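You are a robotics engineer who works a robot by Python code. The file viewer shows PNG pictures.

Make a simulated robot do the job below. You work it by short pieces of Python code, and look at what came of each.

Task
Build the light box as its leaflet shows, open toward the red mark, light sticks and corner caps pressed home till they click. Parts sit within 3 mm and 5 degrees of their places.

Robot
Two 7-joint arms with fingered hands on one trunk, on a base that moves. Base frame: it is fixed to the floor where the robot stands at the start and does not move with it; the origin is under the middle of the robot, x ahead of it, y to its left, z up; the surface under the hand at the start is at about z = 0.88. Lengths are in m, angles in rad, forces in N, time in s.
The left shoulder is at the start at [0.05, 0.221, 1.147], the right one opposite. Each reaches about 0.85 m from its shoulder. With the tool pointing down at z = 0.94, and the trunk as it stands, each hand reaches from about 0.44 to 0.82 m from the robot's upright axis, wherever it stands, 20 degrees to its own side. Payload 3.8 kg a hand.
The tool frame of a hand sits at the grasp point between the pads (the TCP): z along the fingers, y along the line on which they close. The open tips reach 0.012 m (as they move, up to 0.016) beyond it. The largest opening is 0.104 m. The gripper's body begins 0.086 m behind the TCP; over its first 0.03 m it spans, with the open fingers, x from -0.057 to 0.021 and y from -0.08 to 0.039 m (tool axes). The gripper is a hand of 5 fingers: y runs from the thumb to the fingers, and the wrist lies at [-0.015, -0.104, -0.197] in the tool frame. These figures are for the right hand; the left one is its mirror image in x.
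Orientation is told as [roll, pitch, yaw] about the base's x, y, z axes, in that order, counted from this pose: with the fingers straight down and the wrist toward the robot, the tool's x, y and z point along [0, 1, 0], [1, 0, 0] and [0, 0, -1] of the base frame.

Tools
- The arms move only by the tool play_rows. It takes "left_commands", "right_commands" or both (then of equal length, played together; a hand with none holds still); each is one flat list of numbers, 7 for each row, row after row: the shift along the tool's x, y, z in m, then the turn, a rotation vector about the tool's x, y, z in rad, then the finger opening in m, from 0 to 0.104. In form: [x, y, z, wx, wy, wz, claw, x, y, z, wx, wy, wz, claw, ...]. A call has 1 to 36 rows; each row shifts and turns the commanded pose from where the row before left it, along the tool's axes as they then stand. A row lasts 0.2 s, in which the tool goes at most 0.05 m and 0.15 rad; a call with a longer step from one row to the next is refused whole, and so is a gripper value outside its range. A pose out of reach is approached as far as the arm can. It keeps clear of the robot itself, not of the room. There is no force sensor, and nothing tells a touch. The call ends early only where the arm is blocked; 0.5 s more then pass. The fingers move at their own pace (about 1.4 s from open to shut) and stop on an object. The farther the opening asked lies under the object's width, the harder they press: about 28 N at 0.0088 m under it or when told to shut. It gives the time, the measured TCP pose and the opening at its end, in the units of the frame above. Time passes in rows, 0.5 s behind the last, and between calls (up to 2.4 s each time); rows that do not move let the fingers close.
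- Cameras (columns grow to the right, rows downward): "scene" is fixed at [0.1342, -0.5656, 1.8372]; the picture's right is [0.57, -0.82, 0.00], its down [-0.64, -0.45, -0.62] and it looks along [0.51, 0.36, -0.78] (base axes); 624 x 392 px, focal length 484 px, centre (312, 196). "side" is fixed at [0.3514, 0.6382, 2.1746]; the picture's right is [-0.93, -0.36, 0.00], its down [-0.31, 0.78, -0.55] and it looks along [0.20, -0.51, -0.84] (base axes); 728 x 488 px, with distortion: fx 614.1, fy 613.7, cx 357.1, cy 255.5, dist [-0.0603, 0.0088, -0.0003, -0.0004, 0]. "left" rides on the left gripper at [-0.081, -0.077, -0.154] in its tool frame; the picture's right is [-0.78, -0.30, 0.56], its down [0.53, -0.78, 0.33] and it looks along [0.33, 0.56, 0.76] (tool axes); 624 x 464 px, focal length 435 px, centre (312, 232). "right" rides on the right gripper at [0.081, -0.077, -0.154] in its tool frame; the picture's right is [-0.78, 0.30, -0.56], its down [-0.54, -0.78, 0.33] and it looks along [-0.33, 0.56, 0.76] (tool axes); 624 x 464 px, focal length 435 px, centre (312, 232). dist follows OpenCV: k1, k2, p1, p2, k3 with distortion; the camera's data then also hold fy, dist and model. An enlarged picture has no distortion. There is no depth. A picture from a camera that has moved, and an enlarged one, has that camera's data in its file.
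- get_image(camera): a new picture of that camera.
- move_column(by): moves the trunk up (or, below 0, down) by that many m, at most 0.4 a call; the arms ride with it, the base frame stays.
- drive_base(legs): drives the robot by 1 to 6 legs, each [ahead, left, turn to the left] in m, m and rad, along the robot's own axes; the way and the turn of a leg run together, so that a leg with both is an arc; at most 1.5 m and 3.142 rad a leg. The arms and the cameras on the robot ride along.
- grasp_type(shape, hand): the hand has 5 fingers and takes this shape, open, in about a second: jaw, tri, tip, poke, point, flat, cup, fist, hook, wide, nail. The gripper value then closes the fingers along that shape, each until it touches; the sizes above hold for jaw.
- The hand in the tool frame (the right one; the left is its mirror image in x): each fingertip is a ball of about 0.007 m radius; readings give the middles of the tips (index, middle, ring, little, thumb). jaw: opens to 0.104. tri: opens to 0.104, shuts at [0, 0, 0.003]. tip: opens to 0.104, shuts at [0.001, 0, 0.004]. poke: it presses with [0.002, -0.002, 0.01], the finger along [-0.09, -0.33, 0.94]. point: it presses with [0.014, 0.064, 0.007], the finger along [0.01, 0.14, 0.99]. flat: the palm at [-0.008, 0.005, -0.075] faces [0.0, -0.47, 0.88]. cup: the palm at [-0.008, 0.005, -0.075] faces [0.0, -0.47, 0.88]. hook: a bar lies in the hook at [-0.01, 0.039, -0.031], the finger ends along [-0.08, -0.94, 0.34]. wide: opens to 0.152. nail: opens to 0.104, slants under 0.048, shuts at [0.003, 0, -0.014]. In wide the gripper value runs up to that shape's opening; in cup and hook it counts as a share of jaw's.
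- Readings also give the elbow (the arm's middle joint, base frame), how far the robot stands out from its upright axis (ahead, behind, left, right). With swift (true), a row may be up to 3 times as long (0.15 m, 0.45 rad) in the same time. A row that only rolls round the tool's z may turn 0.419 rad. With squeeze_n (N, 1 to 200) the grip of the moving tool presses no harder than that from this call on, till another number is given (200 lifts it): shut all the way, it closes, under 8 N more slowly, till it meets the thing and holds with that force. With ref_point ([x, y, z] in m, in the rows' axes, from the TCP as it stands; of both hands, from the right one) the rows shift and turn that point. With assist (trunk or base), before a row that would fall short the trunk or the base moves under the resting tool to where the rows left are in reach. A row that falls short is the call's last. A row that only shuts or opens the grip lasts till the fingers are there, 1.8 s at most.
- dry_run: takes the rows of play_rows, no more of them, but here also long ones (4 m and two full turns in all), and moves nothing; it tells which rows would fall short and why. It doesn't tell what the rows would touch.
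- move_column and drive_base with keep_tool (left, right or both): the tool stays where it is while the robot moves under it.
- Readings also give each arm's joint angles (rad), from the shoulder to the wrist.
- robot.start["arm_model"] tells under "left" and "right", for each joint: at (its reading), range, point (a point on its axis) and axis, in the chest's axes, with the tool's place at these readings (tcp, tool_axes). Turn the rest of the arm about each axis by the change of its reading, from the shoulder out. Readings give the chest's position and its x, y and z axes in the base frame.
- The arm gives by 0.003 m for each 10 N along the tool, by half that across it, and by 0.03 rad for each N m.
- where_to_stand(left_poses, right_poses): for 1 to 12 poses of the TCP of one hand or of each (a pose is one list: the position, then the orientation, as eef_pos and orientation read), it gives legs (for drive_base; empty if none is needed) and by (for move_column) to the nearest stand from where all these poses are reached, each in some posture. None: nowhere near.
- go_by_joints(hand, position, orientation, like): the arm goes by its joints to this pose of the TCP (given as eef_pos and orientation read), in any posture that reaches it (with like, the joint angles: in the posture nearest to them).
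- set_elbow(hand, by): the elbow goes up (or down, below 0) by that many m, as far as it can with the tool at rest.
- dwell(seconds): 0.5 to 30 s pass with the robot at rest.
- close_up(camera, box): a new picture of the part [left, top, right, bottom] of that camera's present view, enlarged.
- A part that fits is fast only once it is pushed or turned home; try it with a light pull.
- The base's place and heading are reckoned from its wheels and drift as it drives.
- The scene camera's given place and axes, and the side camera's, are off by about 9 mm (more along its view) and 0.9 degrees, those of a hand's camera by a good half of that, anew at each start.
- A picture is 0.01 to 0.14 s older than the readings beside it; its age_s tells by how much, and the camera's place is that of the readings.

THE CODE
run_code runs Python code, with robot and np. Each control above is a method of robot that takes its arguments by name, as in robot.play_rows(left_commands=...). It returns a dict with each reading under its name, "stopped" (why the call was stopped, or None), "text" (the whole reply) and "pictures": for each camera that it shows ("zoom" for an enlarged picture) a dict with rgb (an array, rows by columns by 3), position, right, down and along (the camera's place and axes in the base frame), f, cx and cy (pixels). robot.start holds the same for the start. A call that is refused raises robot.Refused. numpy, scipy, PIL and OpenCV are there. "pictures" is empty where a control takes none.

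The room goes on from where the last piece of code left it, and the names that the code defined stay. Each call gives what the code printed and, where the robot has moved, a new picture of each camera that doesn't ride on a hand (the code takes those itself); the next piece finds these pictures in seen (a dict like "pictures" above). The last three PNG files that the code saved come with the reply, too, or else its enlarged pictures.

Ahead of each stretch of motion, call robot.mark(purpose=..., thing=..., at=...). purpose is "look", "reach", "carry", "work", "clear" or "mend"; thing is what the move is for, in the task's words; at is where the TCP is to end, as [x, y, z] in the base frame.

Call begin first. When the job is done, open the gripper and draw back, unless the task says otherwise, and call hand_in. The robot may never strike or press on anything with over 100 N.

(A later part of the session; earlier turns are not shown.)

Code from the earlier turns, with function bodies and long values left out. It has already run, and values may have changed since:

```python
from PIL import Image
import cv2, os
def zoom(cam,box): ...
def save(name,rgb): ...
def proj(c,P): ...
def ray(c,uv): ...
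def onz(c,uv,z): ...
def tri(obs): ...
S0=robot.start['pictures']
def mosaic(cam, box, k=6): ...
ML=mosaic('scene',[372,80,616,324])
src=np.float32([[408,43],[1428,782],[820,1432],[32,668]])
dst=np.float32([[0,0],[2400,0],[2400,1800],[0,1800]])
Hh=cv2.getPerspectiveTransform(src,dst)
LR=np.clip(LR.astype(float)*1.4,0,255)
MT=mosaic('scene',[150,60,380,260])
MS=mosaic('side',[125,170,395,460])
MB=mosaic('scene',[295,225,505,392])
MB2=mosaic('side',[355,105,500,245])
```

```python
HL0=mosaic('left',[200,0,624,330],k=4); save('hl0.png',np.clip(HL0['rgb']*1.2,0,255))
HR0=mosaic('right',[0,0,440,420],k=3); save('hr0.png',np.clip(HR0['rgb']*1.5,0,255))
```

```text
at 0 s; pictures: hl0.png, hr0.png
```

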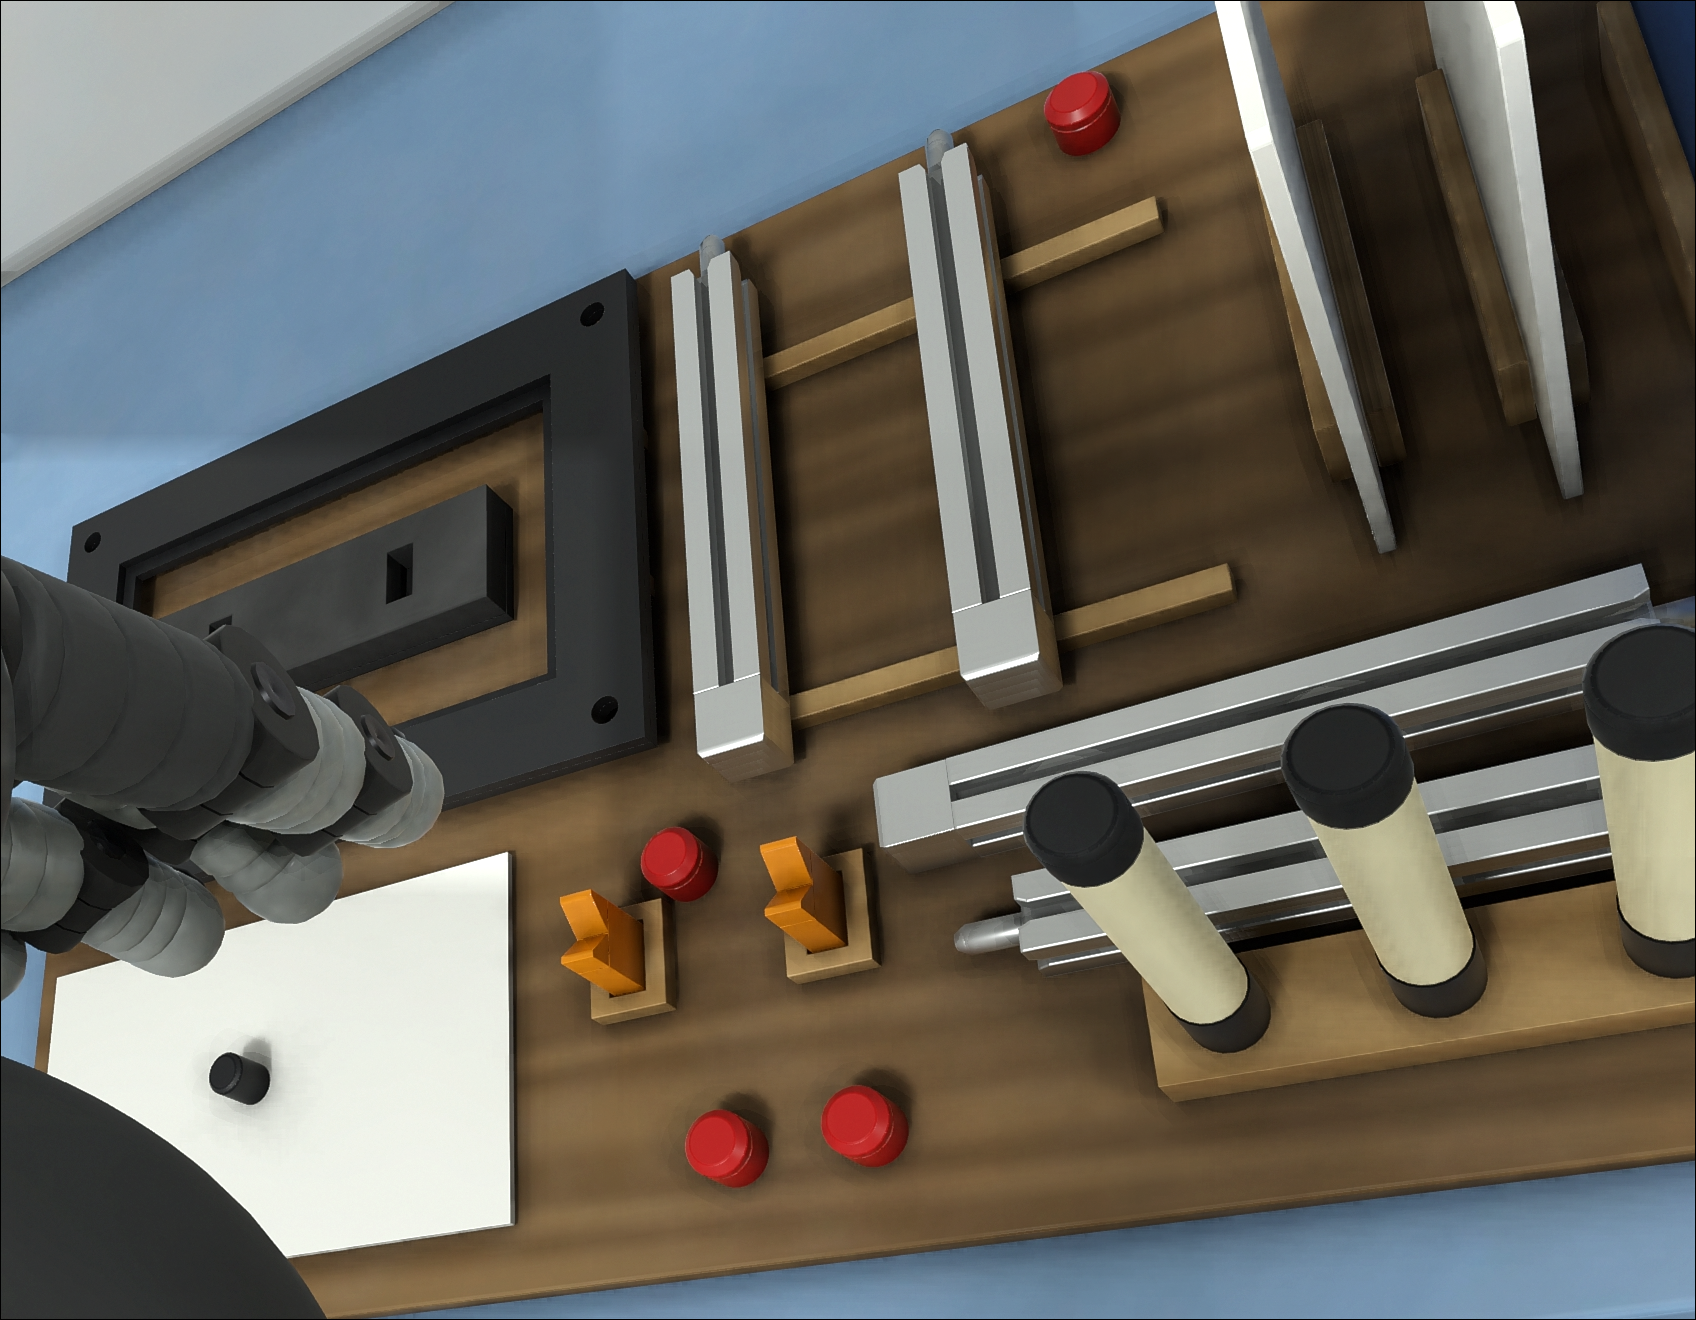

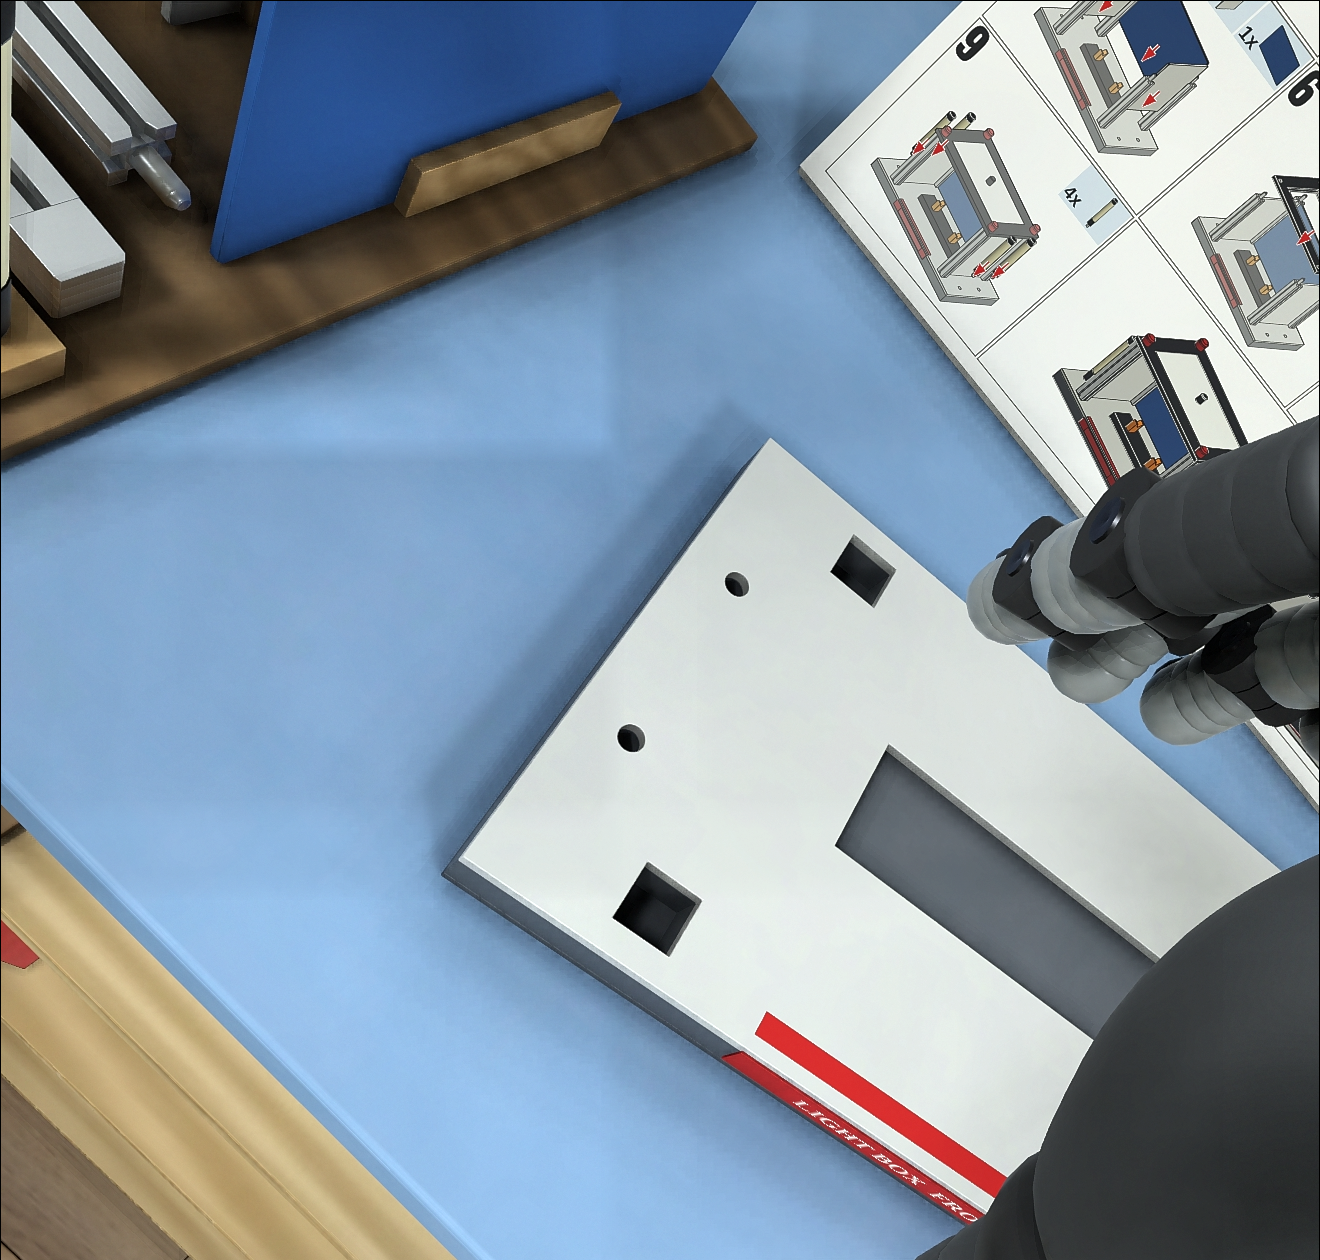

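```python
from scipy.spatial.transform import Rotation as Rot
from scipy.optimize import least_squares
np.set_printoptions(precision=4,suppress=True,linewidth=160)
R0=np.array([[0,1,0],[1,0,0],[0,0,-1.]]).T
def o2R(o): return Rot.from_euler('xyz',o).as_matrix()@R0
def R2o(R): return Rot.from_matrix(R@R0.T).as_euler('xyz')
ST=robot.start
def tag(c,cam,st=None):
    c['cam']=cam
    if cam in('left','right'):
        c['tcp']=np.array(st[cam+'_eef_pos']); c['R']=o2R(st[cam+'_orientation'])
    return c
for c in (ML,MT,MB): tag(c,'scene')
for c in (MS,MB2): tag(c,'side')
tag(HL0,'left',ST); tag(HR0,'right',ST)
CAL={k:np.zeros(6) for k in ('scene','side','left','right')}
def fix(c,cal=None):
    d=(cal or CAL)[c['cam']]
    Rc=np.stack([c['right'],c['down'],c['along']],1)
    u,_,vt=np.linalg.svd(Rc); Rc=u@vt
    Rn=Rc@Rot.from_rotvec(d[3:]).as_matrix()
    o=dict(c); o['position']=c['position']+Rc@d[:3]; o['right'],o['down'],o['along']=Rn.T
    return o
OBS=[]
def add(c,d):
    for k,v in d.items(): OBS.append((c,k,np.array(v,float)))
add(MT,dict(fA=(642,91),fB=(376,199),fC=(879,348),fD=(598,474),lFL=(317,232),lNL=(98,322),lNR=(270,568),lFR=(498,466),knob=(288,368),
 c1=(516,546),c2=(353,639),c3=(391,694),stFL=(587,167),stNL=(511,199),stFR=(739,341),stNR=(660,376),s1=(465,630),s2=(517,700),s3=(570,773),
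 w1N=(783,561),w1F=(1082,423),w2N=(836,624),w2F=(1137,480),bN=(797,737),bF=(1279,497),trFR=(1314,773),trNL=(54,328)))
add(MS,dict(fA=(117,1073),fB=(370,1335),fC=(590,682),fD=(845,911),lFL=(418,1418),lNL=(632,1640),lNR=(1038,1245),lFR=(825,1049),knob=(726,1316),
 c1=(975,963),c2=(1151,1085),c3=(1222,1016),c4=(882,442),stFL=(291,1084),stNL=(369,1161),stFR=(599,824),stNR=(675,895),
 w1N=(1235,408),w1F=(983,213),w2N=(1305,346),w2F=(1053,157),bN=(1451,346),bF=(1051,48),trNL=(645,1708)))
add(HL0,dict(fA=(93,542),fC=(592,314),fD=(604,710),lFR=(509,852),lNR=(511,1223),lFL=(57,977),knob=(226,1074),c1=(668,858),c2=(714,1142),c3=(851,1118),c4=(1076,94),
 stFR=(486,484),stNR=(486,596),s1=(1074,816),s2=(1343,750),s3=(1656,675),w1N=(1261,146),w2N=(1510,36)))
def quad(n,pts): return {n+s:p for s,p in zip(('FL','FR','NR','NL'),pts) if p is not None}
add(MB,dict(P_FL=(388,66),P_NL=(59,404),P_FR=(1188,621),P_hLF=(330,196),P_hLN=(209,322),P_hRF=(1044,714),P_hRN=(931,875),
  **quad('P_sLF',[(466,147),(509,178),(477,212),(433,180)]),**quad('P_sLN',[(209,421),(253,456),(216,496),(172,460)]),
  **quad('P_sRF',[(1002,522),(1055,558),(1025,601),(972,563)]),**quad('P_sRN',[(759,852),(812,892),(778,943),(723,901)]),
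  **quad('P_rec',[(471,337),(829,600),(756,695),(395,423)]),**quad('P_red',[(300,552),(637,821),(624,839),(286,568)])))
add(MB2,dict(P_FL=(85,577),P_FR=(406,78),P_hLF=(228,595),P_hLN=(377,654),P_hRF=(504,145),
  **quad('P_sLF',[(150,512),(167,482),(212,499),(195,530)]),**quad('P_sRF',[(369,173),(385,145),(425,158),(408,186)]),**quad('P_sRN',[(667,282),(682,254),(723,267),(708,296)]),
  **quad('P_rec',[(329,486),(465,260),None,(421,521)]),**quad('P_red',[(552,562),(673,346),(688,350),(568,568)])))
add(HR0,dict(P_FL=(770,438),P_NL=(460,858),P_hLF=(737,584),P_hLN=(631,738),**quad('P_sLF',[(855,534),(896,571),(874,607),(831,571)]),
  **quad('P_sLN',[(648,862),(702,901),(669,956),(613,916)]),**quad('P_rec',[(888,744),None,None,(835,846)]),**quad('P_red',[(766,1011),None,None,(755,1034)]),trFR=(757,136)))
GROUPS={'plate':lambda n:n.startswith('P_'),'frame':lambda n:n in('fA','fB','fC','fD'),'lid':lambda n:n in('lFL','lNL','lNR','lFR'),'caps':lambda n:n in('c1','c2','c3','c4'),'tray':lambda n:n in('trFR','trNL')}
KNOWN={}
PT={}
def bundle(verbose=True):
    names=sorted({n for _,n,_ in OBS}); idx={n:i for i,n in enumerate(names)}
    for n in names:
        if n not in PT:
            ob=[(fix(c),uv) for c,k,uv in OBS if k==n]
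            PT[n]=KNOWN[n][0] if n in KNOWN else (tri(ob)[0] if len(ob)>1 else onz(*ob[0],0.9))
    cams=list(CAL); views=[]
    for c,_,_ in OBS:
        if not any(c is v for v in views): views.append(c)
    vo=[(v,np.array([idx[n] for c,n,_ in OBS if c is v]),np.array([uv for c,n,uv in OBS if c is v])) for v in views]
    gi=[np.array([idx[n] for n in names if g(n)]) for g in GROUPS.values()]
    def res(x,parts=False):
        cal={k:x[6*i:6*i+6] for i,k in enumerate(cams)}; P=x[24:].reshape(-1,3); r=[]; pr=[]
        for v,ii,uv in vo:
            e=proj(fix(v,cal),P[ii])-uv; pr.append(e); r.append(e.ravel()/v.get('sig',1.2))
        if parts: return pr
        for k in cams:
            s=1 if k in('scene','side') else 0.55
            r.append(cal[k]/(s*np.array([.0045,.0045,.007,.009,.009,.009])))
        for g in gi:
            if len(g): r.append((P[g,2]-P[g,2].mean())/0.0003)
        for n,(p,s) in KNOWN.items():
            if n in idx: r.append((P[idx[n]]-p)/s)
        return np.concatenate(r)
    x0=np.concatenate([CAL[k] for k in cams]+[PT[n] for n in names])
    s=least_squares(res,x0,loss='soft_l1',f_scale=2,x_scale=0.001)
    for i,k in enumerate(cams): CAL[k]=s.x[6*i:6*i+6]
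    for n in names: PT[n]=s.x[24:].reshape(-1,3)[idx[n]]
    if verbose:
        print(CAL)
        for (v,ii,uv),e in zip(vo,res(s.x,True)):
            print(v['cam'],'rms',np.sqrt((e**2).mean()).round(2),[(names[i],ee.round(1).tolist()) for i,ee in zip(ii,e) if np.linalg.norm(ee)>3])
bundle()
for n in sorted(PT): print(n,PT[n])
```

```text
{'scene': array([ 0.0003, -0.0022, -0.0081, -0.0065, -0.0147,  0.0036]), 'side': array([ 0.0039, -0.0009,  0.0098,  0.0009, -0.0047,  0.0049]), 'left': array([-0.0053,  0.0015,  0.    , -0.0072, -0.004 ,  0.0043]), 'right': array([ 0.001 ,  0.0013,  0.0119, -0.0064,  0.0005,  0.0047])}
scene rms 0.89 []
side rms 0.65 []
left rms 0.74 []
scene rms 0.48 []
side rms 0.83 [('P_sLFFR', [3.7, -0.2])]
right rms 0.42 []
P_FL [ 0.6853 -0.2923  0.9175]
P_FR [ 0.6496 -0.627   0.9175]
P_NL [ 0.498  -0.2725  0.9175]
P_hLF [ 0.6245 -0.3053  0.9175]
P_hLN [ 0.5554 -0.298   0.9175]
P_hRF [ 0.593  -0.6013  0.9176]
P_hRN [ 0.5241 -0.5938  0.9175]
P_recFL [ 0.6041 -0.3775  0.9175]
P_recFR [ 0.5882 -0.5262  0.9175]
P_recNL [ 0.5602 -0.3732  0.9175]
P_recNR [ 0.5447 -0.5216  0.9175]
P_redFL [ 0.5009 -0.3721  0.9175]
P_redFR [ 0.4859 -0.5099  0.9175]
P_redNL [ 0.4934 -0.3714  0.9175]
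P_redNR [ 0.4786 -0.5094  0.9175]
P_sLFFL [ 0.6715 -0.3354  0.9176]
P_sLFFR [ 0.6693 -0.3552  0.9174]
P_sLFNL [ 0.6512 -0.333   0.9177]
P_sLFNR [ 0.6494 -0.353   0.9175]
P_sLNFL [ 0.5234 -0.3197  0.9175]
P_sLNFR [ 0.5212 -0.3397  0.9175]
P_sLNNL [ 0.5039 -0.3174  0.9175]
P_sLNNR [ 0.5015 -0.3375  0.9175]
P_sRFFL [ 0.6467 -0.5618  0.9176]
P_sRFFR [ 0.6451 -0.5818  0.9175]
P_sRFNL [ 0.6272 -0.5599  0.9177]
P_sRFNR [ 0.6251 -0.58    0.9176]
P_sRNFL [ 0.4992 -0.5462  0.9175]
P_sRNFR [ 0.4976 -0.5655  0.9175]
P_sRNNL [ 0.4792 -0.5442  0.9175]
P_sRNNR [ 0.4776 -0.5641  0.9175]
bF [ 0.8283 -0.2028  1.0475]
bN [ 0.6291 -0.1241  1.0474]
c1 [0.7272 0.118  0.9153]
c2 [0.6461 0.1397 0.9153]
c3 [0.6325 0.1049 0.9154]
c4 [ 0.8634 -0.0844  0.9154]
fA [1.0045 0.2734 0.9156]
fB [0.8661 0.3282 0.9157]
fC [0.9207 0.0613 0.9157]
fD [0.7825 0.1161 0.9157]
knob [0.7506 0.277  0.9185]
lFL [0.8398 0.3462 0.9043]
lFR [0.7684 0.1657 0.9041]
lNL [0.7326 0.3881 0.9041]
lNR [0.662  0.2077 0.9041]
s1 [0.6093 0.0188 1.0327]
s2 [ 0.594  -0.0203  1.0329]
s3 [ 0.5787 -0.0589  1.0329]
stFL [0.9404 0.2551 0.9192]
stFR [0.8863 0.1175 0.918 ]
stNL [0.8995 0.2708 0.9184]
stNR [0.8462 0.1335 0.9175]
trFR [ 0.8286 -0.2318  0.9004]
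trNL [0.7192 0.4062 0.9004]
w1F [ 0.819  -0.1184  1.0473]
w1N [ 0.693  -0.0683  1.0476]
w2F [ 0.8052 -0.1532  1.0472]
w2N [ 0.6794 -0.1036  1.0483]
at 0 s; pictures: none, as the robot has not moved
```

```python
import time
def tips(st,h): 
    R=o2R(st[h+'_orientation']); return np.array(st[h+'_eef_pos'])+np.array(st[h+'_fingertips'])@R.T
def draw_pts(c,P,rad=0.007,img=None,col=(255,0,0),gain=1.5):
    f=fix(c); im=np.clip(c['rgb']*gain,0,255).astype(np.uint8) if img is None else img
    for p in np.atleast_2d(P):
        u=proj(f,p)[0]; z=(p-f['position'])@f['along']
        cv2.circle(im,(int(u[0]*16),int(u[1]*16)),int(max(1.5,rad*f['f']/z)*16),col,1,cv2.LINE_AA,4)
    return im
A1=tag(mosaic('scene',[40,35,220,165]),'scene'); A2=tag(mosaic('scene',[180,195,360,325]),'scene')
A3=tag(mosaic('side',[320,195,480,315]),'side'); A4=tag(mosaic('side',[425,75,585,195]),'side')
save('a.png',np.vstack([draw_pts(A1,tips(ST,'left'),gain=1.8),draw_pts(A2,tips(ST,'right'),gain=1.8)]))
save('b.png',np.vstack([draw_pts(A3,tips(ST,'left'),gain=1.6),draw_pts(A4,tips(ST,'right'),gain=1.6)]))
HL1=tag(mosaic('left',[0,100,420,464],k=2),'left',ST); HR1=tag(mosaic('right',[204,100,624,464],k=2),'right',ST)
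save('c.png',np.hstack([draw_pts(HL1,tips(ST,'left')),draw_pts(HR1,tips(ST,'right'))]))
```

```text
at 0 s; pictures: a.png, b.png, c.png
```

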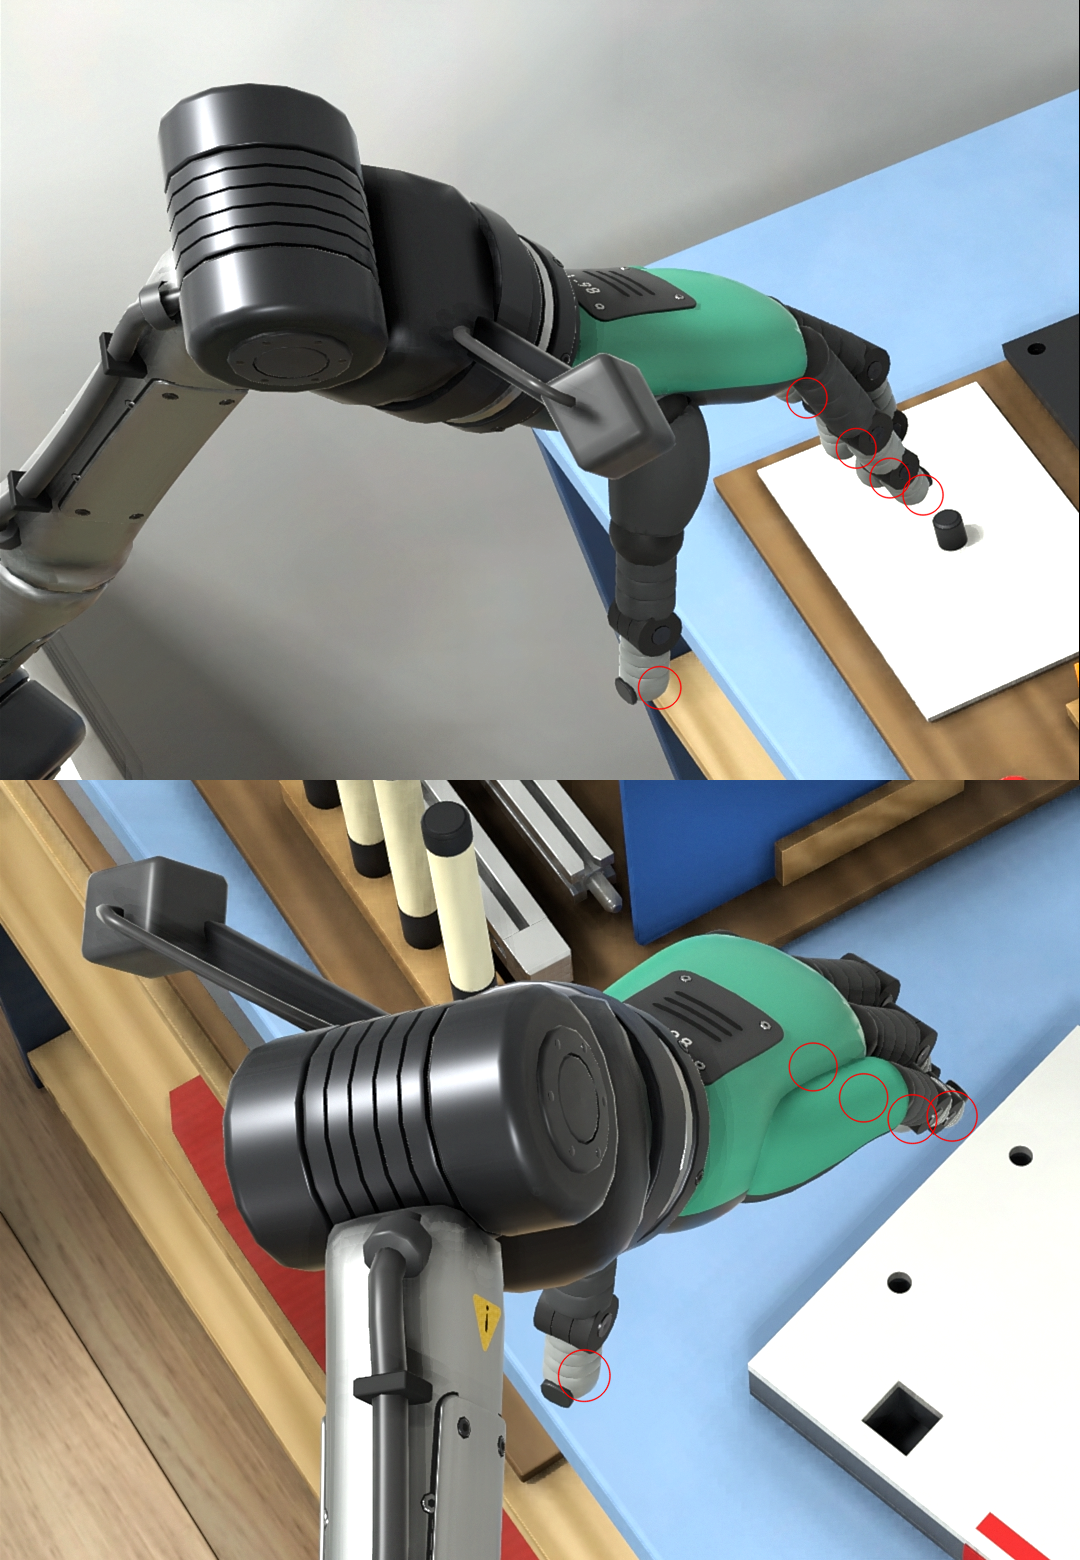

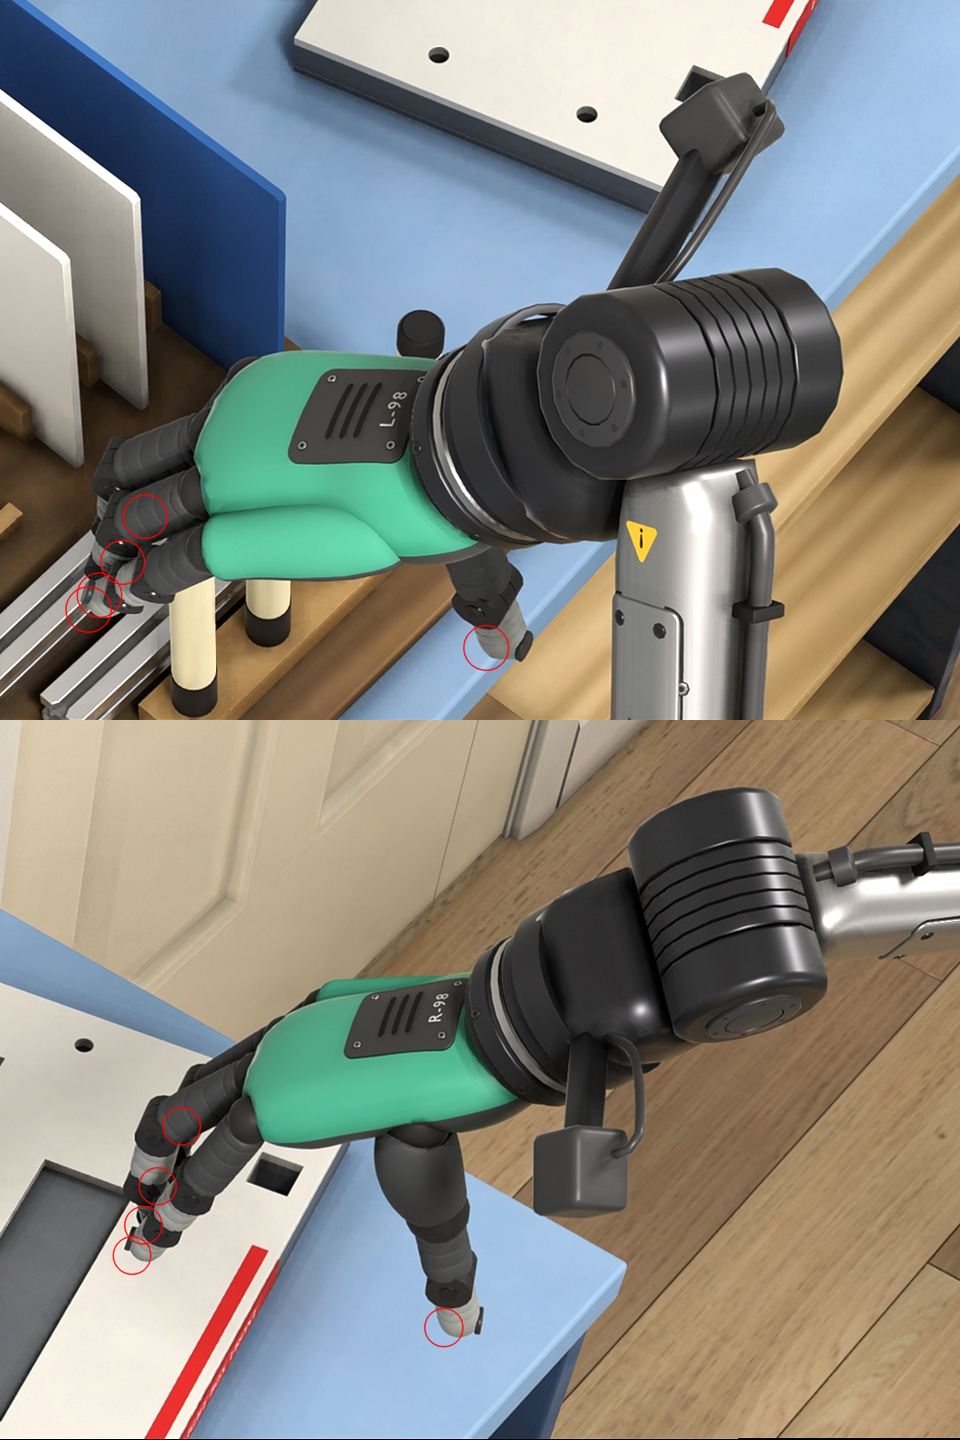

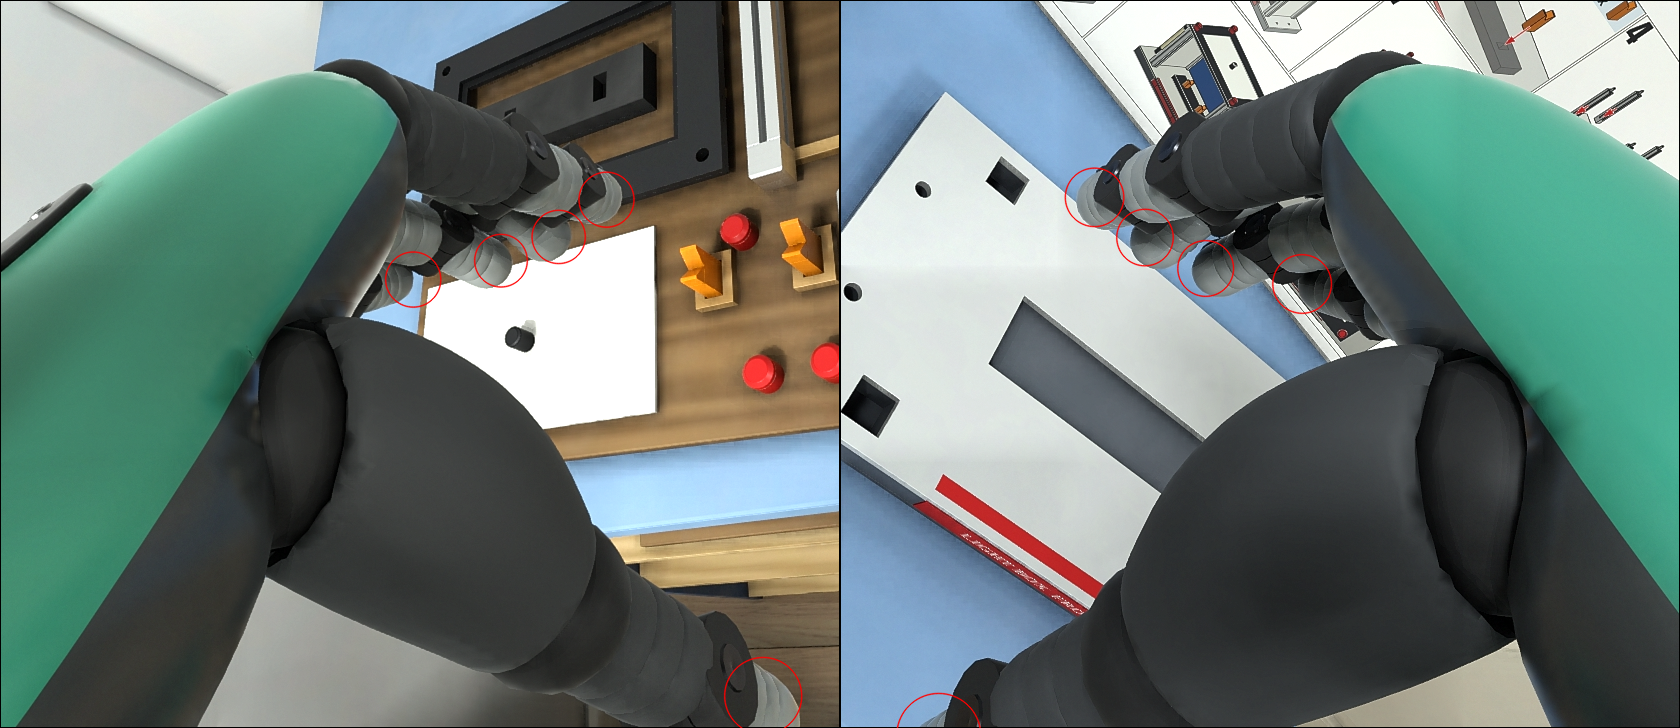

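```python
# general bundle: world points, tool points, per-stand drift, per-view reading noise
STAND={0:np.zeros(3)}; cur_stand=0
def Dm(s):
    R=Rot.from_euler('z',s[2]).as_matrix(); return R,np.array([s[0],s[1],0.])
def tag(c,cam,st=None):
    c['cam']=cam; c['stand']=cur_stand; c['st']={k:st[k] for k in st if k not in('pictures','text','arm_model')} if st is not None else None
    if '_Rc' not in c:
        Rc=np.stack([c['right'],c['down'],c['along']],1); u,_,vt=np.linalg.svd(Rc); c['_Rc']=u@vt
    c.setdefault('nu',np.zeros(6))
    return c
for c in (ML,MT,MB,MS,MB2,HL0,HR0,A1,A2,A3,A4,HL1,HR1): tag(c,c['cam'],ST)
def fix(c,cal=None,stand=None,nu=None):
    d=(cal or CAL)[c['cam']]; Rc=c['_Rc']
    if c['cam'] in('left','right'): d=d+(c['nu'] if nu is None else nu)
    Rn=Rc@Rot.from_rotvec(d[3:]).as_matrix(); p=c['position']+Rc@d[:3]
    if c['cam'] in('left','right'):
        R,t=Dm((stand or STAND)[c['stand']]); Rn=R@Rn; p=R@p+t
    o=dict(c); o['position']=p; o['right'],o['down'],o['along']=Rn.T
    return o
def toolW(st,h,s):
    R,t=Dm(s); return R@np.array(st[h+'_eef_pos'])+t, R@o2R(st[h+'_orientation'])
MIR={'left':np.array([-1,1,1.]),'right':np.ones(3)}
# tool points are named 'left:xx' / 'right:xx' and stored (right-hand form) as 'T_xx'
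KNOWN.update({'T_idx':(np.array([0.006,0.0586,0.0027]),0.0007),'T_mid':(np.array([-0.0114,0.059,0.004]),0.0007),'T_ring':(np.array([-0.0282,0.0598,0]),0.0007),'T_th':(np.array([0,-0.0592,0.002]),0.0007)})
add(A1,{'left:idx':(914,486),'left:th':(651,682),'left:wi':(599,306),'left:fi':(679,296)})
add(A2,{'right:th':(578,598),'right:fi':(686,198),'right:fl':(765,245)})
add(A3,{'left:th':(497,641),'left:fi':(331,378),'left:fl':(302,445),'left:wl':(393,446),'left:wi':(421,378)})
add(A4,{'right:idx':(146,525),'right:th':(459,599),'right:fl':(375,277),'right:fi':(357,324),'right:wi':(441,315),'right:wl':(457,263)})
add(HL1,{'left:idx':(597,199),'left:mid':(546,239),'left:ring':(488,263)}); add(HR1,{'right:idx':(265,201),'right:mid':(312,242),'right:ring':(377,271)})
HL1['sig']=HR1['sig']=3.
for c in (A1,A2,A3,A4): c['sig']=2.
def pname(n): return 'T_'+n.split(':')[1] if ':' in n else n
from scipy.sparse import lil_matrix
def bundle(verbose=True,thr=3):
    names=sorted({pname(n) for _,n,_ in OBS}); idx={n:i for i,n in enumerate(names)}
    for n in names:
        if n not in PT:
            if n in KNOWN: PT[n]=KNOWN[n][0].copy()
            elif n.startswith('T_'): PT[n]=np.array([-0.01,0,-0.12])
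            else:
                ob=[(fix(c),uv) for c,k,uv in OBS if k==n]; PT[n]=tri(ob)[0] if len(ob)>1 else onz(*ob[0],0.9)
    cams=list(CAL); views=[]
    for c,_,_ in OBS:
        if not any(c is v for v in views): views.append(c)
    sts=sorted(k for k in STAND if k)
    vo=[(v,[n for c,n,_ in OBS if c is v],np.array([idx[pname(n)] for c,n,_ in OBS if c is v]),np.array([uv for c,n,uv in OBS if c is v])) for v in views]
    hv=[i for i,v in enumerate(views) if v['cam'] in('left','right')]
    gi=[np.array([idx[n] for n in names if g(n)],int) for g in GROUPS.values()]
    o1=24; o2=o1+3*len(sts); o3=o2+6*len(hv)
    def vres(j,x):
        v,ns,ii,uv=vo[j]
        cal={k:x[6*i:6*i+6] for i,k in enumerate(cams)}; sd={0:np.zeros(3),**{k:x[o1+3*i:o1+3*i+3] for i,k in enumerate(sts)}}
        nu=x[o2+6*hv.index(j):o2+6*hv.index(j)+6] if j in hv else None
        Q=x[o3:].reshape(-1,3)[ii].copy()
        for h in('left','right'):
            m=[q for q,n in enumerate(ns) if n.startswith(h+':')]
            if m:
                p,R=toolW(v['st'],h,sd[v['stand']]); Q[m]=p+(Q[m]*MIR[h])@R.T
        return proj(fix(v,cal,sd,nu),Q)-uv
    def prior(x):
        r=[]; P=x[o3:].reshape(-1,3)
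        for i,k in enumerate(cams): r.append(x[6*i:6*i+6]/((1 if k in('scene','side') else 0.55)*np.array([.0045,.0045,.007,.009,.009,.009])))
        r.append(x[o1:o2]/0.05); r.append((x[o2:o3].reshape(-1,6)/np.array([.0003]*3+[.001]*3)).ravel())
        for g in gi:
            if len(g): r.append((P[g,2]-P[g,2].mean())/0.0003)
        for n,(p,s) in KNOWN.items():
            if n in idx: r.append((P[idx[n]]-p)/s)
        r.append(np.array([(P[i]-PT[n])/0.2 for n,i in idx.items()]).ravel())
        return np.concatenate(r)
    x=np.concatenate([CAL[k] for k in cams]+[STAND[k] for k in sts]+[views[j]['nu'] for j in hv]+[PT[n] for n in names]); N=len(x)
    for it in range(8):
        r0=prior(x); J=np.zeros((len(r0),N))
        if it==0:
            for k in range(N):
                y=x.copy(); y[k]+=1e-6; J[:,k]=(prior(y)-r0)/1e-6
            Jp=J
        Hm=Jp.T@Jp; g=Jp.T@r0
        for j,(v,ns,ii,uv) in enumerate(vo):
            e=vres(j,x); sg=v.get('sig',1.2); w=np.repeat(1/sg/np.sqrt(1+(np.linalg.norm(e,axis=1)/sg/2.5)**2) if it>1 else np.ones(len(e))/sg,2)
            ks=list(range(6*cams.index(v['cam']),6*cams.index(v['cam'])+6))
            if v['stand']: ks+=list(range(o1+3*sts.index(v['stand']),o1+3*sts.index(v['stand'])+3))
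            if j in hv: ks+=list(range(o2+6*hv.index(j),o2+6*hv.index(j)+6))
            J=np.zeros((e.size,N))
            for k in ks:
                y=x.copy(); y[k]+=1e-6; J[:,k]=(vres(j,y)-e).ravel()/1e-6
            for a in range(3):
                y=x.copy(); y[o3+a::3]+=1e-6; de=(vres(j,y)-e)/1e-6
                for q,i in enumerate(ii): J[2*q:2*q+2,o3+3*i+a]=de[q]
            J*=w[:,None]; Hm+=J.T@J; g+=J.T@(e.ravel()*w)
        x=x-np.linalg.solve(Hm,g)
    for i,k in enumerate(cams): CAL[k]=x[6*i:6*i+6]
    for i,k in enumerate(sts): STAND[k]=x[o1+3*i:o1+3*i+3]
    for i,j in enumerate(hv): views[j]['nu']=x[o2+6*i:o2+6*i+6]
    for n in names: PT[n]=x[o3:].reshape(-1,3)[idx[n]]
    C=np.sqrt(np.diag(np.linalg.inv(Hm)))
    if verbose:
        print(CAL,STAND); print('sd plate',C[o3+3*idx['P_hLF']:][:3])
        for j,(v,ns,ii,uv) in enumerate(vo):
            e=vres(j,x); print(v['cam'],'rms',np.sqrt((e**2).mean()).round(2),[(n,ee.round(1).tolist()) for n,ee in zip(ns,e) if np.linalg.norm(ee)>thr],end='; ')
        print()
bundle()
for n in sorted(PT):
    if n[0]=='T' or n in('P_FL','P_FR','P_NL','fA','fB','fC','fD','trFR'): print(n,PT[n])
```

```text
{'scene': array([ 0.0007,  0.0009, -0.0024, -0.0049, -0.0136,  0.0045]), 'side': array([-0.0002, -0.0005,  0.0137, -0.0003, -0.004 ,  0.0061]), 'left': array([-0.003 ,  0.0013,  0.0059, -0.0057, -0.0047,  0.0049]), 'right': array([-0.0003,  0.0001,  0.0164, -0.0079, -0.0017,  0.0061])} {0: array([0., 0., 0.])}
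sd plate [0.001  0.0007 0.0013]
scene rms 0.92 []; side rms 0.69 []; left rms 0.74 []; scene rms 0.49 []; side rms 0.87 [('P_sLFFR', [3.9, -0.3])]; right rms 0.4 []; scene rms 1.1 []; scene rms 0.97 []; side rms 0.82 []; side rms 1.81 [('right:idx', [-4.1, 0.8]), ('right:th', [-3.7, 1.4])]; left rms 1.4 []; right rms 1.07 []; 
P_FL [ 0.6883 -0.292   0.9119]
P_FR [ 0.6519 -0.6268  0.9119]
P_NL [ 0.5007 -0.2719  0.9119]
T_fi [-0.0005 -0.0016 -0.1181]
T_fl [-0.0245 -0.0016 -0.1179]
T_idx [0.0057 0.0583 0.0022]
T_mid [-0.0115  0.0588  0.0041]
T_ring [-0.0284  0.0599 -0.0002]
T_th [-0.0004 -0.0592  0.0021]
T_wi [-0.0003 -0.0284 -0.1322]
T_wl [-0.0248 -0.0283 -0.133 ]
fA [1.0086 0.2735 0.9105]
fB [0.8702 0.3285 0.9105]
fC [0.9243 0.0614 0.9105]
fD [0.7861 0.1163 0.9105]
trFR [ 0.8318 -0.2316  0.8949]
at 0 s; pictures: none, as the robot has not moved
```

```python
d=PT['fA']-PT['fC']+PT['fB']-PT['fD']; TY=np.arctan2(-d[0],d[1]); print('tray yaw',np.degrees(TY))
RT=Rot.from_euler('z',TY).as_matrix()
def T(p): return np.asarray(p)@RT      # world -> tray axes
def Wd(p): return np.asarray(p)@RT.T
def tr(**kw):
    P,e=tri([(fix(globals()[k]),v) for k,v in kw.items()]); return P,np.round(np.array(e)*1000,1)
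def show(n,**kw):
    P,e=tr(**kw); print(n,T(P),e); return P
for n in sorted(PT):
    if n[0] not in 'TP': print(n,T(PT[n]))
show('p1 bl',HL0=(697,753),MS=(965,886),MT=(574,531)); show('p1 br',HL0=(762,734),MS=(1001,853),MT=(593,557))
show('p1 tl',HL0=(671,277),MS=(672,628),MT=(897,382)); show('p1 tr',HL0=(731,252),MS=(711,598),MT=(920,407)); show('p1 pin',HL0=(711,238),MS=(665,600),MT=(941,397))
show('p1 step',HL0=(694,692),MS=(930,853),MT=(613,513))
show('p2 bl',HL0=(961,672),MS=(1102,760),MT=(656,637)); show('p2 br',HL0=(1039,652),MS=(1139,728),MT=(676,664))
show('p2 tl',HL0=(899,174),MS=(810,514)); show('p2 tr',HL0=(967,143),MS=(848,483))
show('p3 bf',HL0=(874,781),MS=(1089,843),MT=(589,624)); show('p3 bn',HL0=(880,847),MS=(1121,874),MT=(550,645))
show('p3 tf',HL0=(1643,564),MT=(794,885),HR0=(177,122)); show('p3 tn',MT=(752,910),HR0=(108,145)); show('p3 pin',MT=(797,937),HR0=(184,204))
show('p4 tf',HL0=(1012,876),MS=(1211,843)); show('p4 tn',HL0=(1021,952),MS=(1243,875)); show('p4 pin',HL0=(957,939),MS=(1198,902))
show('p4 bf',MT=(750,980),HR0=(124,257)); show('p4 bn',MT=(708,1006),HR0=(56,281))
show('hold nl',HL0=(1162,1087),MS=(1362,895),MT=(462,812)); show('hold nl bot',HL0=(1176,1101),MS=(1362,911))
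print('hold fl',T(onz(fix(MS),(1309,857),0.907)),'hold fr',T(onz(fix(HR0),(65,349),0.907)))
show('s4',MT=(626,849),A3=(421,327))
show('cr1 fl',HL0=(560,895),MS=(952,1003)); show('cr1 fr',HL0=(590,889),MS=(972,988)); show('cr1 nl',HL0=(561,960),MS=(986,1036),MT=(414,513));
show('cr2 fl',HL0=(761,844),MS=(1067,897)); show('cr2 fr',HL0=(796,836),MS=(1087,882)); show('cr2 nl',HL0=(766,910),MS=(1101,929));
show('h1 nl',HL0=(592,1019),MS=(994,1087),MT=(406,560));show('h1 nr',HL0=(668,1002),MS=(1039,1049),MT=(430,586));show('h1 fr',HL0=(661,897),MT=(494,558))
show('h2 nl',HL0=(787,976),MS=(1107,981));show('h2 nr',HL0=(873,957),MS=(1151,944));show('h2 fr',HL0=(863,846),MT=(554,640))
show('rack w1 nl',HL0=(1318,450),MS=(1192,566));show('rack blue nr',MT=(962,878),HR0=(413,165));show('rack blue fr',MT=(1146,786),HR0=(622,97))
show('rail near r',HL0=(1231,586),MS=(1192,663),MT=(761,746));show('rail far r',HL0=(1160,217),MS=(987,494))
show('frame cFL',HL0=(72,527),MS=(66,1077),MT=(654,71));show('frame cFR',HL0=(626,269),MS=(595,642),MT=(917,357));show('frame cNR',HL0=(644,738),MS=(893,913),MT=(590,503))
show('frame iFL',HL0=(119,565),MS=(183,1072),MT=(631,120));show('frame iFR',HL0=(550,374),MS=(585,733),MT=(832,342));show('frame iNR',HL0=(555,678),MS=(783,913),MT=(611,437))
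show('slot L',MS=(401,1059),MT=(582,221)); show('slot R',MS=(565,917),MT=(661,314),HL0=(399,573))
print('table edge',T(onz(fix(MS),(1300,1280),0.89)),T(onz(fix(MB),(130,830),0.89)))
print('table corners',T(onz(fix(tag(dict(S0['scene']),'scene',ST)),(593,288),0.89)),T(onz(fix(tag(dict(S0['side']),'side',ST)),(20,362),0.89)),T(onz(fix(tag(dict(S0['side']),'side',ST)),(528,168),0.89)))
print('leaflet'); 
show('leaf BL',ML=(32,668),HR0=(801,166)); 
SS=tag(dict(S0['side']),'side',ST)
show('leaf TL',ML=(408,43),SS=(255,101)); show('leaf TR',ML=(1428,782),SS=(371,19)); show('leaf BR',ML=(820,1432),MB2=(315,53))
```

```text
tray yaw -21.64915029166808
bF [0.8476 0.1182 1.0421]
bN [0.6333 0.1181 1.042 ]
c1 [0.6356 0.3796 0.9099]
c2 [0.5521 0.3699 0.9099]
c3 [0.5524 0.3325 0.91  ]
c4 [0.8369 0.2414 0.91  ]
fA [0.8365 0.6263 0.9105]
fB [0.6876 0.6264 0.9105]
fC [0.8364 0.3981 0.9105]
fD [0.6877 0.3981 0.9105]
knob [0.5989 0.5362 0.9132]
lFL [0.6565 0.6335 0.899 ]
lFR [0.6564 0.4391 0.8988]
lNL [0.5413 0.633  0.8988]
lNR [0.5419 0.4391 0.8987]
s1 [0.5623 0.2437 1.0273]
s2 [0.5624 0.2018 1.0274]
s3 [0.5624 0.1602 1.0274]
stFL [0.7835 0.5857 0.9141]
stFR [0.7839 0.4377 0.9128]
stNL [0.7396 0.5852 0.9132]
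stNR [0.7407 0.4378 0.9122]
trFR [0.8585 0.0916 0.8949]
trNL [0.5222 0.6449 0.8949]
w1F [0.8079 0.1933 1.042 ]
w1N [0.6721 0.1935 1.0421]
w2F [0.8079 0.1559 1.0418]
w2N [0.6726 0.1556 1.0428]
p1 bl [0.6576 0.3631 0.9216] [0.5 0.5 0.2]
p1 br [0.6573 0.3441 0.922 ] [0.6 0.3 0.3]
p1 tl [0.8245 0.3632 0.9225] [0.2 0.  0.2]
p1 tr [0.8242 0.3433 0.9222] [0.3 0.3 0.3]
p1 pin [0.8423 0.3533 0.9124] [0.8 0.3 0.9]
p1 step [0.6768 0.3627 0.9221] [0.3 0.1 0.2]
p2 bl [0.6581 0.2895 0.9212] [1.  0.3 0.8]
p2 br [0.657  0.2701 0.9225] [0.7 0.3 0.5]
p2 tl [0.8247 0.2899 0.9221] [0.2 0.2]
p2 tr [0.824  0.2697 0.9229] [0.1 0.1]
p3 bf [0.6388 0.3166 0.9152] [0.3 0.4 0.4]
p3 bn [0.6206 0.3171 0.9135] [0.5 0.2 0.5]
p3 tf [0.641  0.1486 0.9149] [0.5 0.5 0.5]
p3 tn [0.6232 0.1524 0.9069] [0.3 0.3]
p3 pin [0.632  0.1322 0.9038] [0.5 0.5]
p4 tf [0.6039 0.285  0.9156] [0. 0.]
p4 tn [0.5857 0.2858 0.9133] [0.6 0.6]
p4 pin [0.5944 0.303  0.9056] [0.5 0.5]
p4 bf [0.603  0.1185 0.9127] [0.8 0.8]
p4 bn [0.5839 0.1181 0.9118] [0.2 0.2]
hold nl [0.5486 0.2598 0.9088] [0.3 0.2 0.1]
hold nl bot [0.5486 0.26   0.896 ] [0.2 0.2]
hold fl [0.5756 0.2609 0.907 ] hold fr [0.5755 0.1024 0.907 ]
s4 [0.5622 0.1189 1.0266] [0.1 0.1]
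cr1 fl [0.6215 0.4022 0.9308] [0.1 0.1]
cr1 fr [0.6209 0.3929 0.9305] [0.3 0.3]
cr1 nl [0.6022 0.4027 0.9307] [0.5 0.5 0.7]
cr2 fl [0.6218 0.3428 0.93  ] [0. 0.]
cr2 fr [0.6212 0.3332 0.93  ] [0.3 0.3]
cr2 nl [0.6037 0.3432 0.9289] [0.2 0.2]
h1 nl [0.5956 0.4082 0.9021] [1.  1.5 1.8]
h1 nr [0.5959 0.3857 0.9024] [0.5 0.2 0.4]
h1 fr [0.6273 0.3858 0.9023] [0.2 0.2]
h2 nl [0.5961 0.3494 0.9037] [0.5 0.5]
h2 nr [0.5965 0.3264 0.9013] [0.2 0.2]
h2 fr [0.6254 0.3243 0.9067] [0.3 0.3]
rack w1 nl [0.6956 0.2016 0.9153] [1.6 1.6]
rack blue nr [0.7002 0.1171 0.9106] [0.3 0.3]
rack blue fr [0.7847 0.1104 0.9196] [1.3 1.3]
rail near r [0.6717 0.2275 0.9019] [0.8 0.2 0.8]
rail far r [0.7901 0.2273 0.9023] [0.2 0.2]
frame cFL [0.8503 0.6402 0.9089] [0.7 0.1 0.6]
frame cFR [0.849  0.3847 0.9097] [0.6 0.5 1.1]
frame cNR [0.6756 0.3859 0.9086] [0.2 0.8 0.7]
frame iFL [0.8198 0.6097 0.9103] [0.5 0.6 0.9]
frame iFR [0.8203 0.4145 0.9099] [0.2 0.2 0.2]
frame iNR [0.7037 0.4147 0.9113] [0.6 0.5 0.6]
slot L [0.7621 0.5518 0.9135] [0. 0.]
slot R [0.7621 0.4725 0.9134] [0.5 0.5 0.2]
table edge [0.4653 0.3821 0.89  ] [ 0.5091 -0.2005  0.89  ]
table corners [ 1.0953 -0.3916  0.89  ] [1.0334 0.8459 0.89  ] [ 0.5168 -0.4108  0.89  ]
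leaflet
leaf BL [0.8723 0.0746 0.8922] [0.4 0.4]
leaf TL [1.0238 0.0823 1.1489] [2.5 2.5]
leaf TR [ 1.0336 -0.3355  1.1521] [1.5 1.5]
leaf BR [ 0.8911 -0.3416  0.8924] [0.6 0.6]
at 0 s; pictures: none, as the robot has not moved
```

```python
def intool(c,h):
    f=fix(c); p,R=toolW(c['st'],h,STAND[c['stand']]); o=dict(f); m=MIR[h]
    o['position']=((f['position']-p)@R)*m
    for k in('right','down','along'): o[k]=(f[k]@R)*m
    return o
V=dict(A1=intool(A1,'left'),A2=intool(A2,'right'),A3=intool(A3,'left'),A4=intool(A4,'right'),HL1=intool(HL1,'left'),HR1=intool(HR1,'right'))
def tt(n,**kw):
    P,e=tri([(V[k],v) for k,v in kw.items()]); print(n,P,np.round(np.array(e)*1000,1))
tt('idx PIP cap',A1=(867,432),A4=(189,484),HL1=(538,148),HR1=(331,147))
tt('idx DIP cap',A1=(909,468),A4=(169,517),HL1=(592,174),HR1=(275,175))
tt('th IP cap',A1=(661,634),A4=(450,574),HL1=(736,668))
tt('th MCP',A1=(647,540),A4=(438,505),HL1=(545,610))
tt('th base',A1=(655,400),A4=(412,405),HL1=(305,440))
tt('idx MCP',A1=(800,350),A4=(252,402),HL1=(375,130))
tt('th nail',A1=(626,690),A2=(557,613),A3=(523,645),A4=(479,600))
tt('cam box',A1=(610,415),A2=(155,135),A3=(718,125),A4=(580,450))
tt('j6 cap',A1=(287,359),A4=(762,297)); tt('j6 cap2',A2=(574,290),A3=(590,390))
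B1=tag(mosaic('side',[440,280,728,488],k=3),'side',ST); save('a.png',np.clip(B1['rgb']*1.6,0,255))
AM=ST['arm_model']
def fk(h,q,chain=False):
    m=AM[h]; R=np.eye(3); t=np.zeros(3); pts=[]; axs=[]
    for i in range(7):
        a=np.array(m['axis'][i]); a=a/np.linalg.norm(a); p=np.array(m['point'][i])
        pts.append(R@p+t); axs.append(R@a)
        th=q[i]-m['at'][i]; K=np.array([[0,-a[2],a[1]],[a[2],0,-a[0]],[-a[1],a[0],0]]); Ri=np.eye(3)+np.sin(th)*K+(1-np.cos(th))*K@K
        t=t+R@(p-Ri@p); R=R@Ri
    P=R@np.array(m['tcp'])+t; Rt=R@np.array(m['tool_axes']).T
    return (P,Rt,np.array(pts),np.array(axs)) if chain else (P,Rt)
for h in('left','right'):
    P,Rt,pts,axs=fk(h,ST[h+'_joint angles'],True); Rc=np.array(ST['chest axes']).T
    print(Rc@P+ST['chest position'],ST[h+'_eef_pos'],(pts-P)@Rt,axs[5:]@Rt)
```

```text
idx PIP cap [ 0.0167  0.0411 -0.0401] [2.6 1.7 0.6 0.4]
idx DIP cap [ 0.0159  0.0485 -0.0178] [2.3 1.2 0.8 0.9]
th IP cap [ 0.0119 -0.0552 -0.0239] [0.2 0.1 0.3]
th MCP [ 0.0029 -0.0434 -0.0503] [0.3 2.5 2.3]
th base [ 0.0066 -0.0266 -0.0952] [2.1 0.4 1.8]
idx MCP [ 0.0106  0.0269 -0.0801] [2.  0.1 2. ]
th nail [-0.0004 -0.0674 -0.0014] [0.3 0.2 0.1 0.1]
cam box [ 0.0847 -0.0858 -0.1734] [0.3 0.4 0.5 0.4]
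j6 cap [ 0.0077 -0.1256 -0.1826] [0.3 0.3]
j6 cap2 [-0.0395 -0.0846 -0.2165] [0.9 0.9]
[0.5402 0.0878 1.1551] [0.5405, 0.0857, 1.1546] [[ 0.065  -0.4897  0.0081]
 [ 0.134  -0.4897  0.0081]
 [ 0.1661 -0.4094  0.0223]
 [ 0.2228 -0.2112  0.0349]
 [ 0.1619 -0.1578 -0.0381]
 [ 0.0151 -0.1044 -0.1972]
 [ 0.0151 -0.0714 -0.1533]] [[-0.6858 -0.5812  0.4379]
 [ 0.     -0.6018 -0.7986]]
[ 0.4453 -0.3044  1.1294] [0.4456, -0.3046, 1.1288] [[ 0.1532 -0.3948 -0.017 ]
 [ 0.0842 -0.3948 -0.0171]
 [ 0.0015 -0.397  -0.0459]
 [-0.188  -0.3752 -0.1252]
 [-0.1476 -0.2794 -0.1582]
 [-0.015  -0.1045 -0.1973]
 [-0.015  -0.0713 -0.1534]] [[-0.7762  0.5035 -0.3793]
 [-0.0001  0.6018  0.7986]]
at 0 s; pictures: a.png
```

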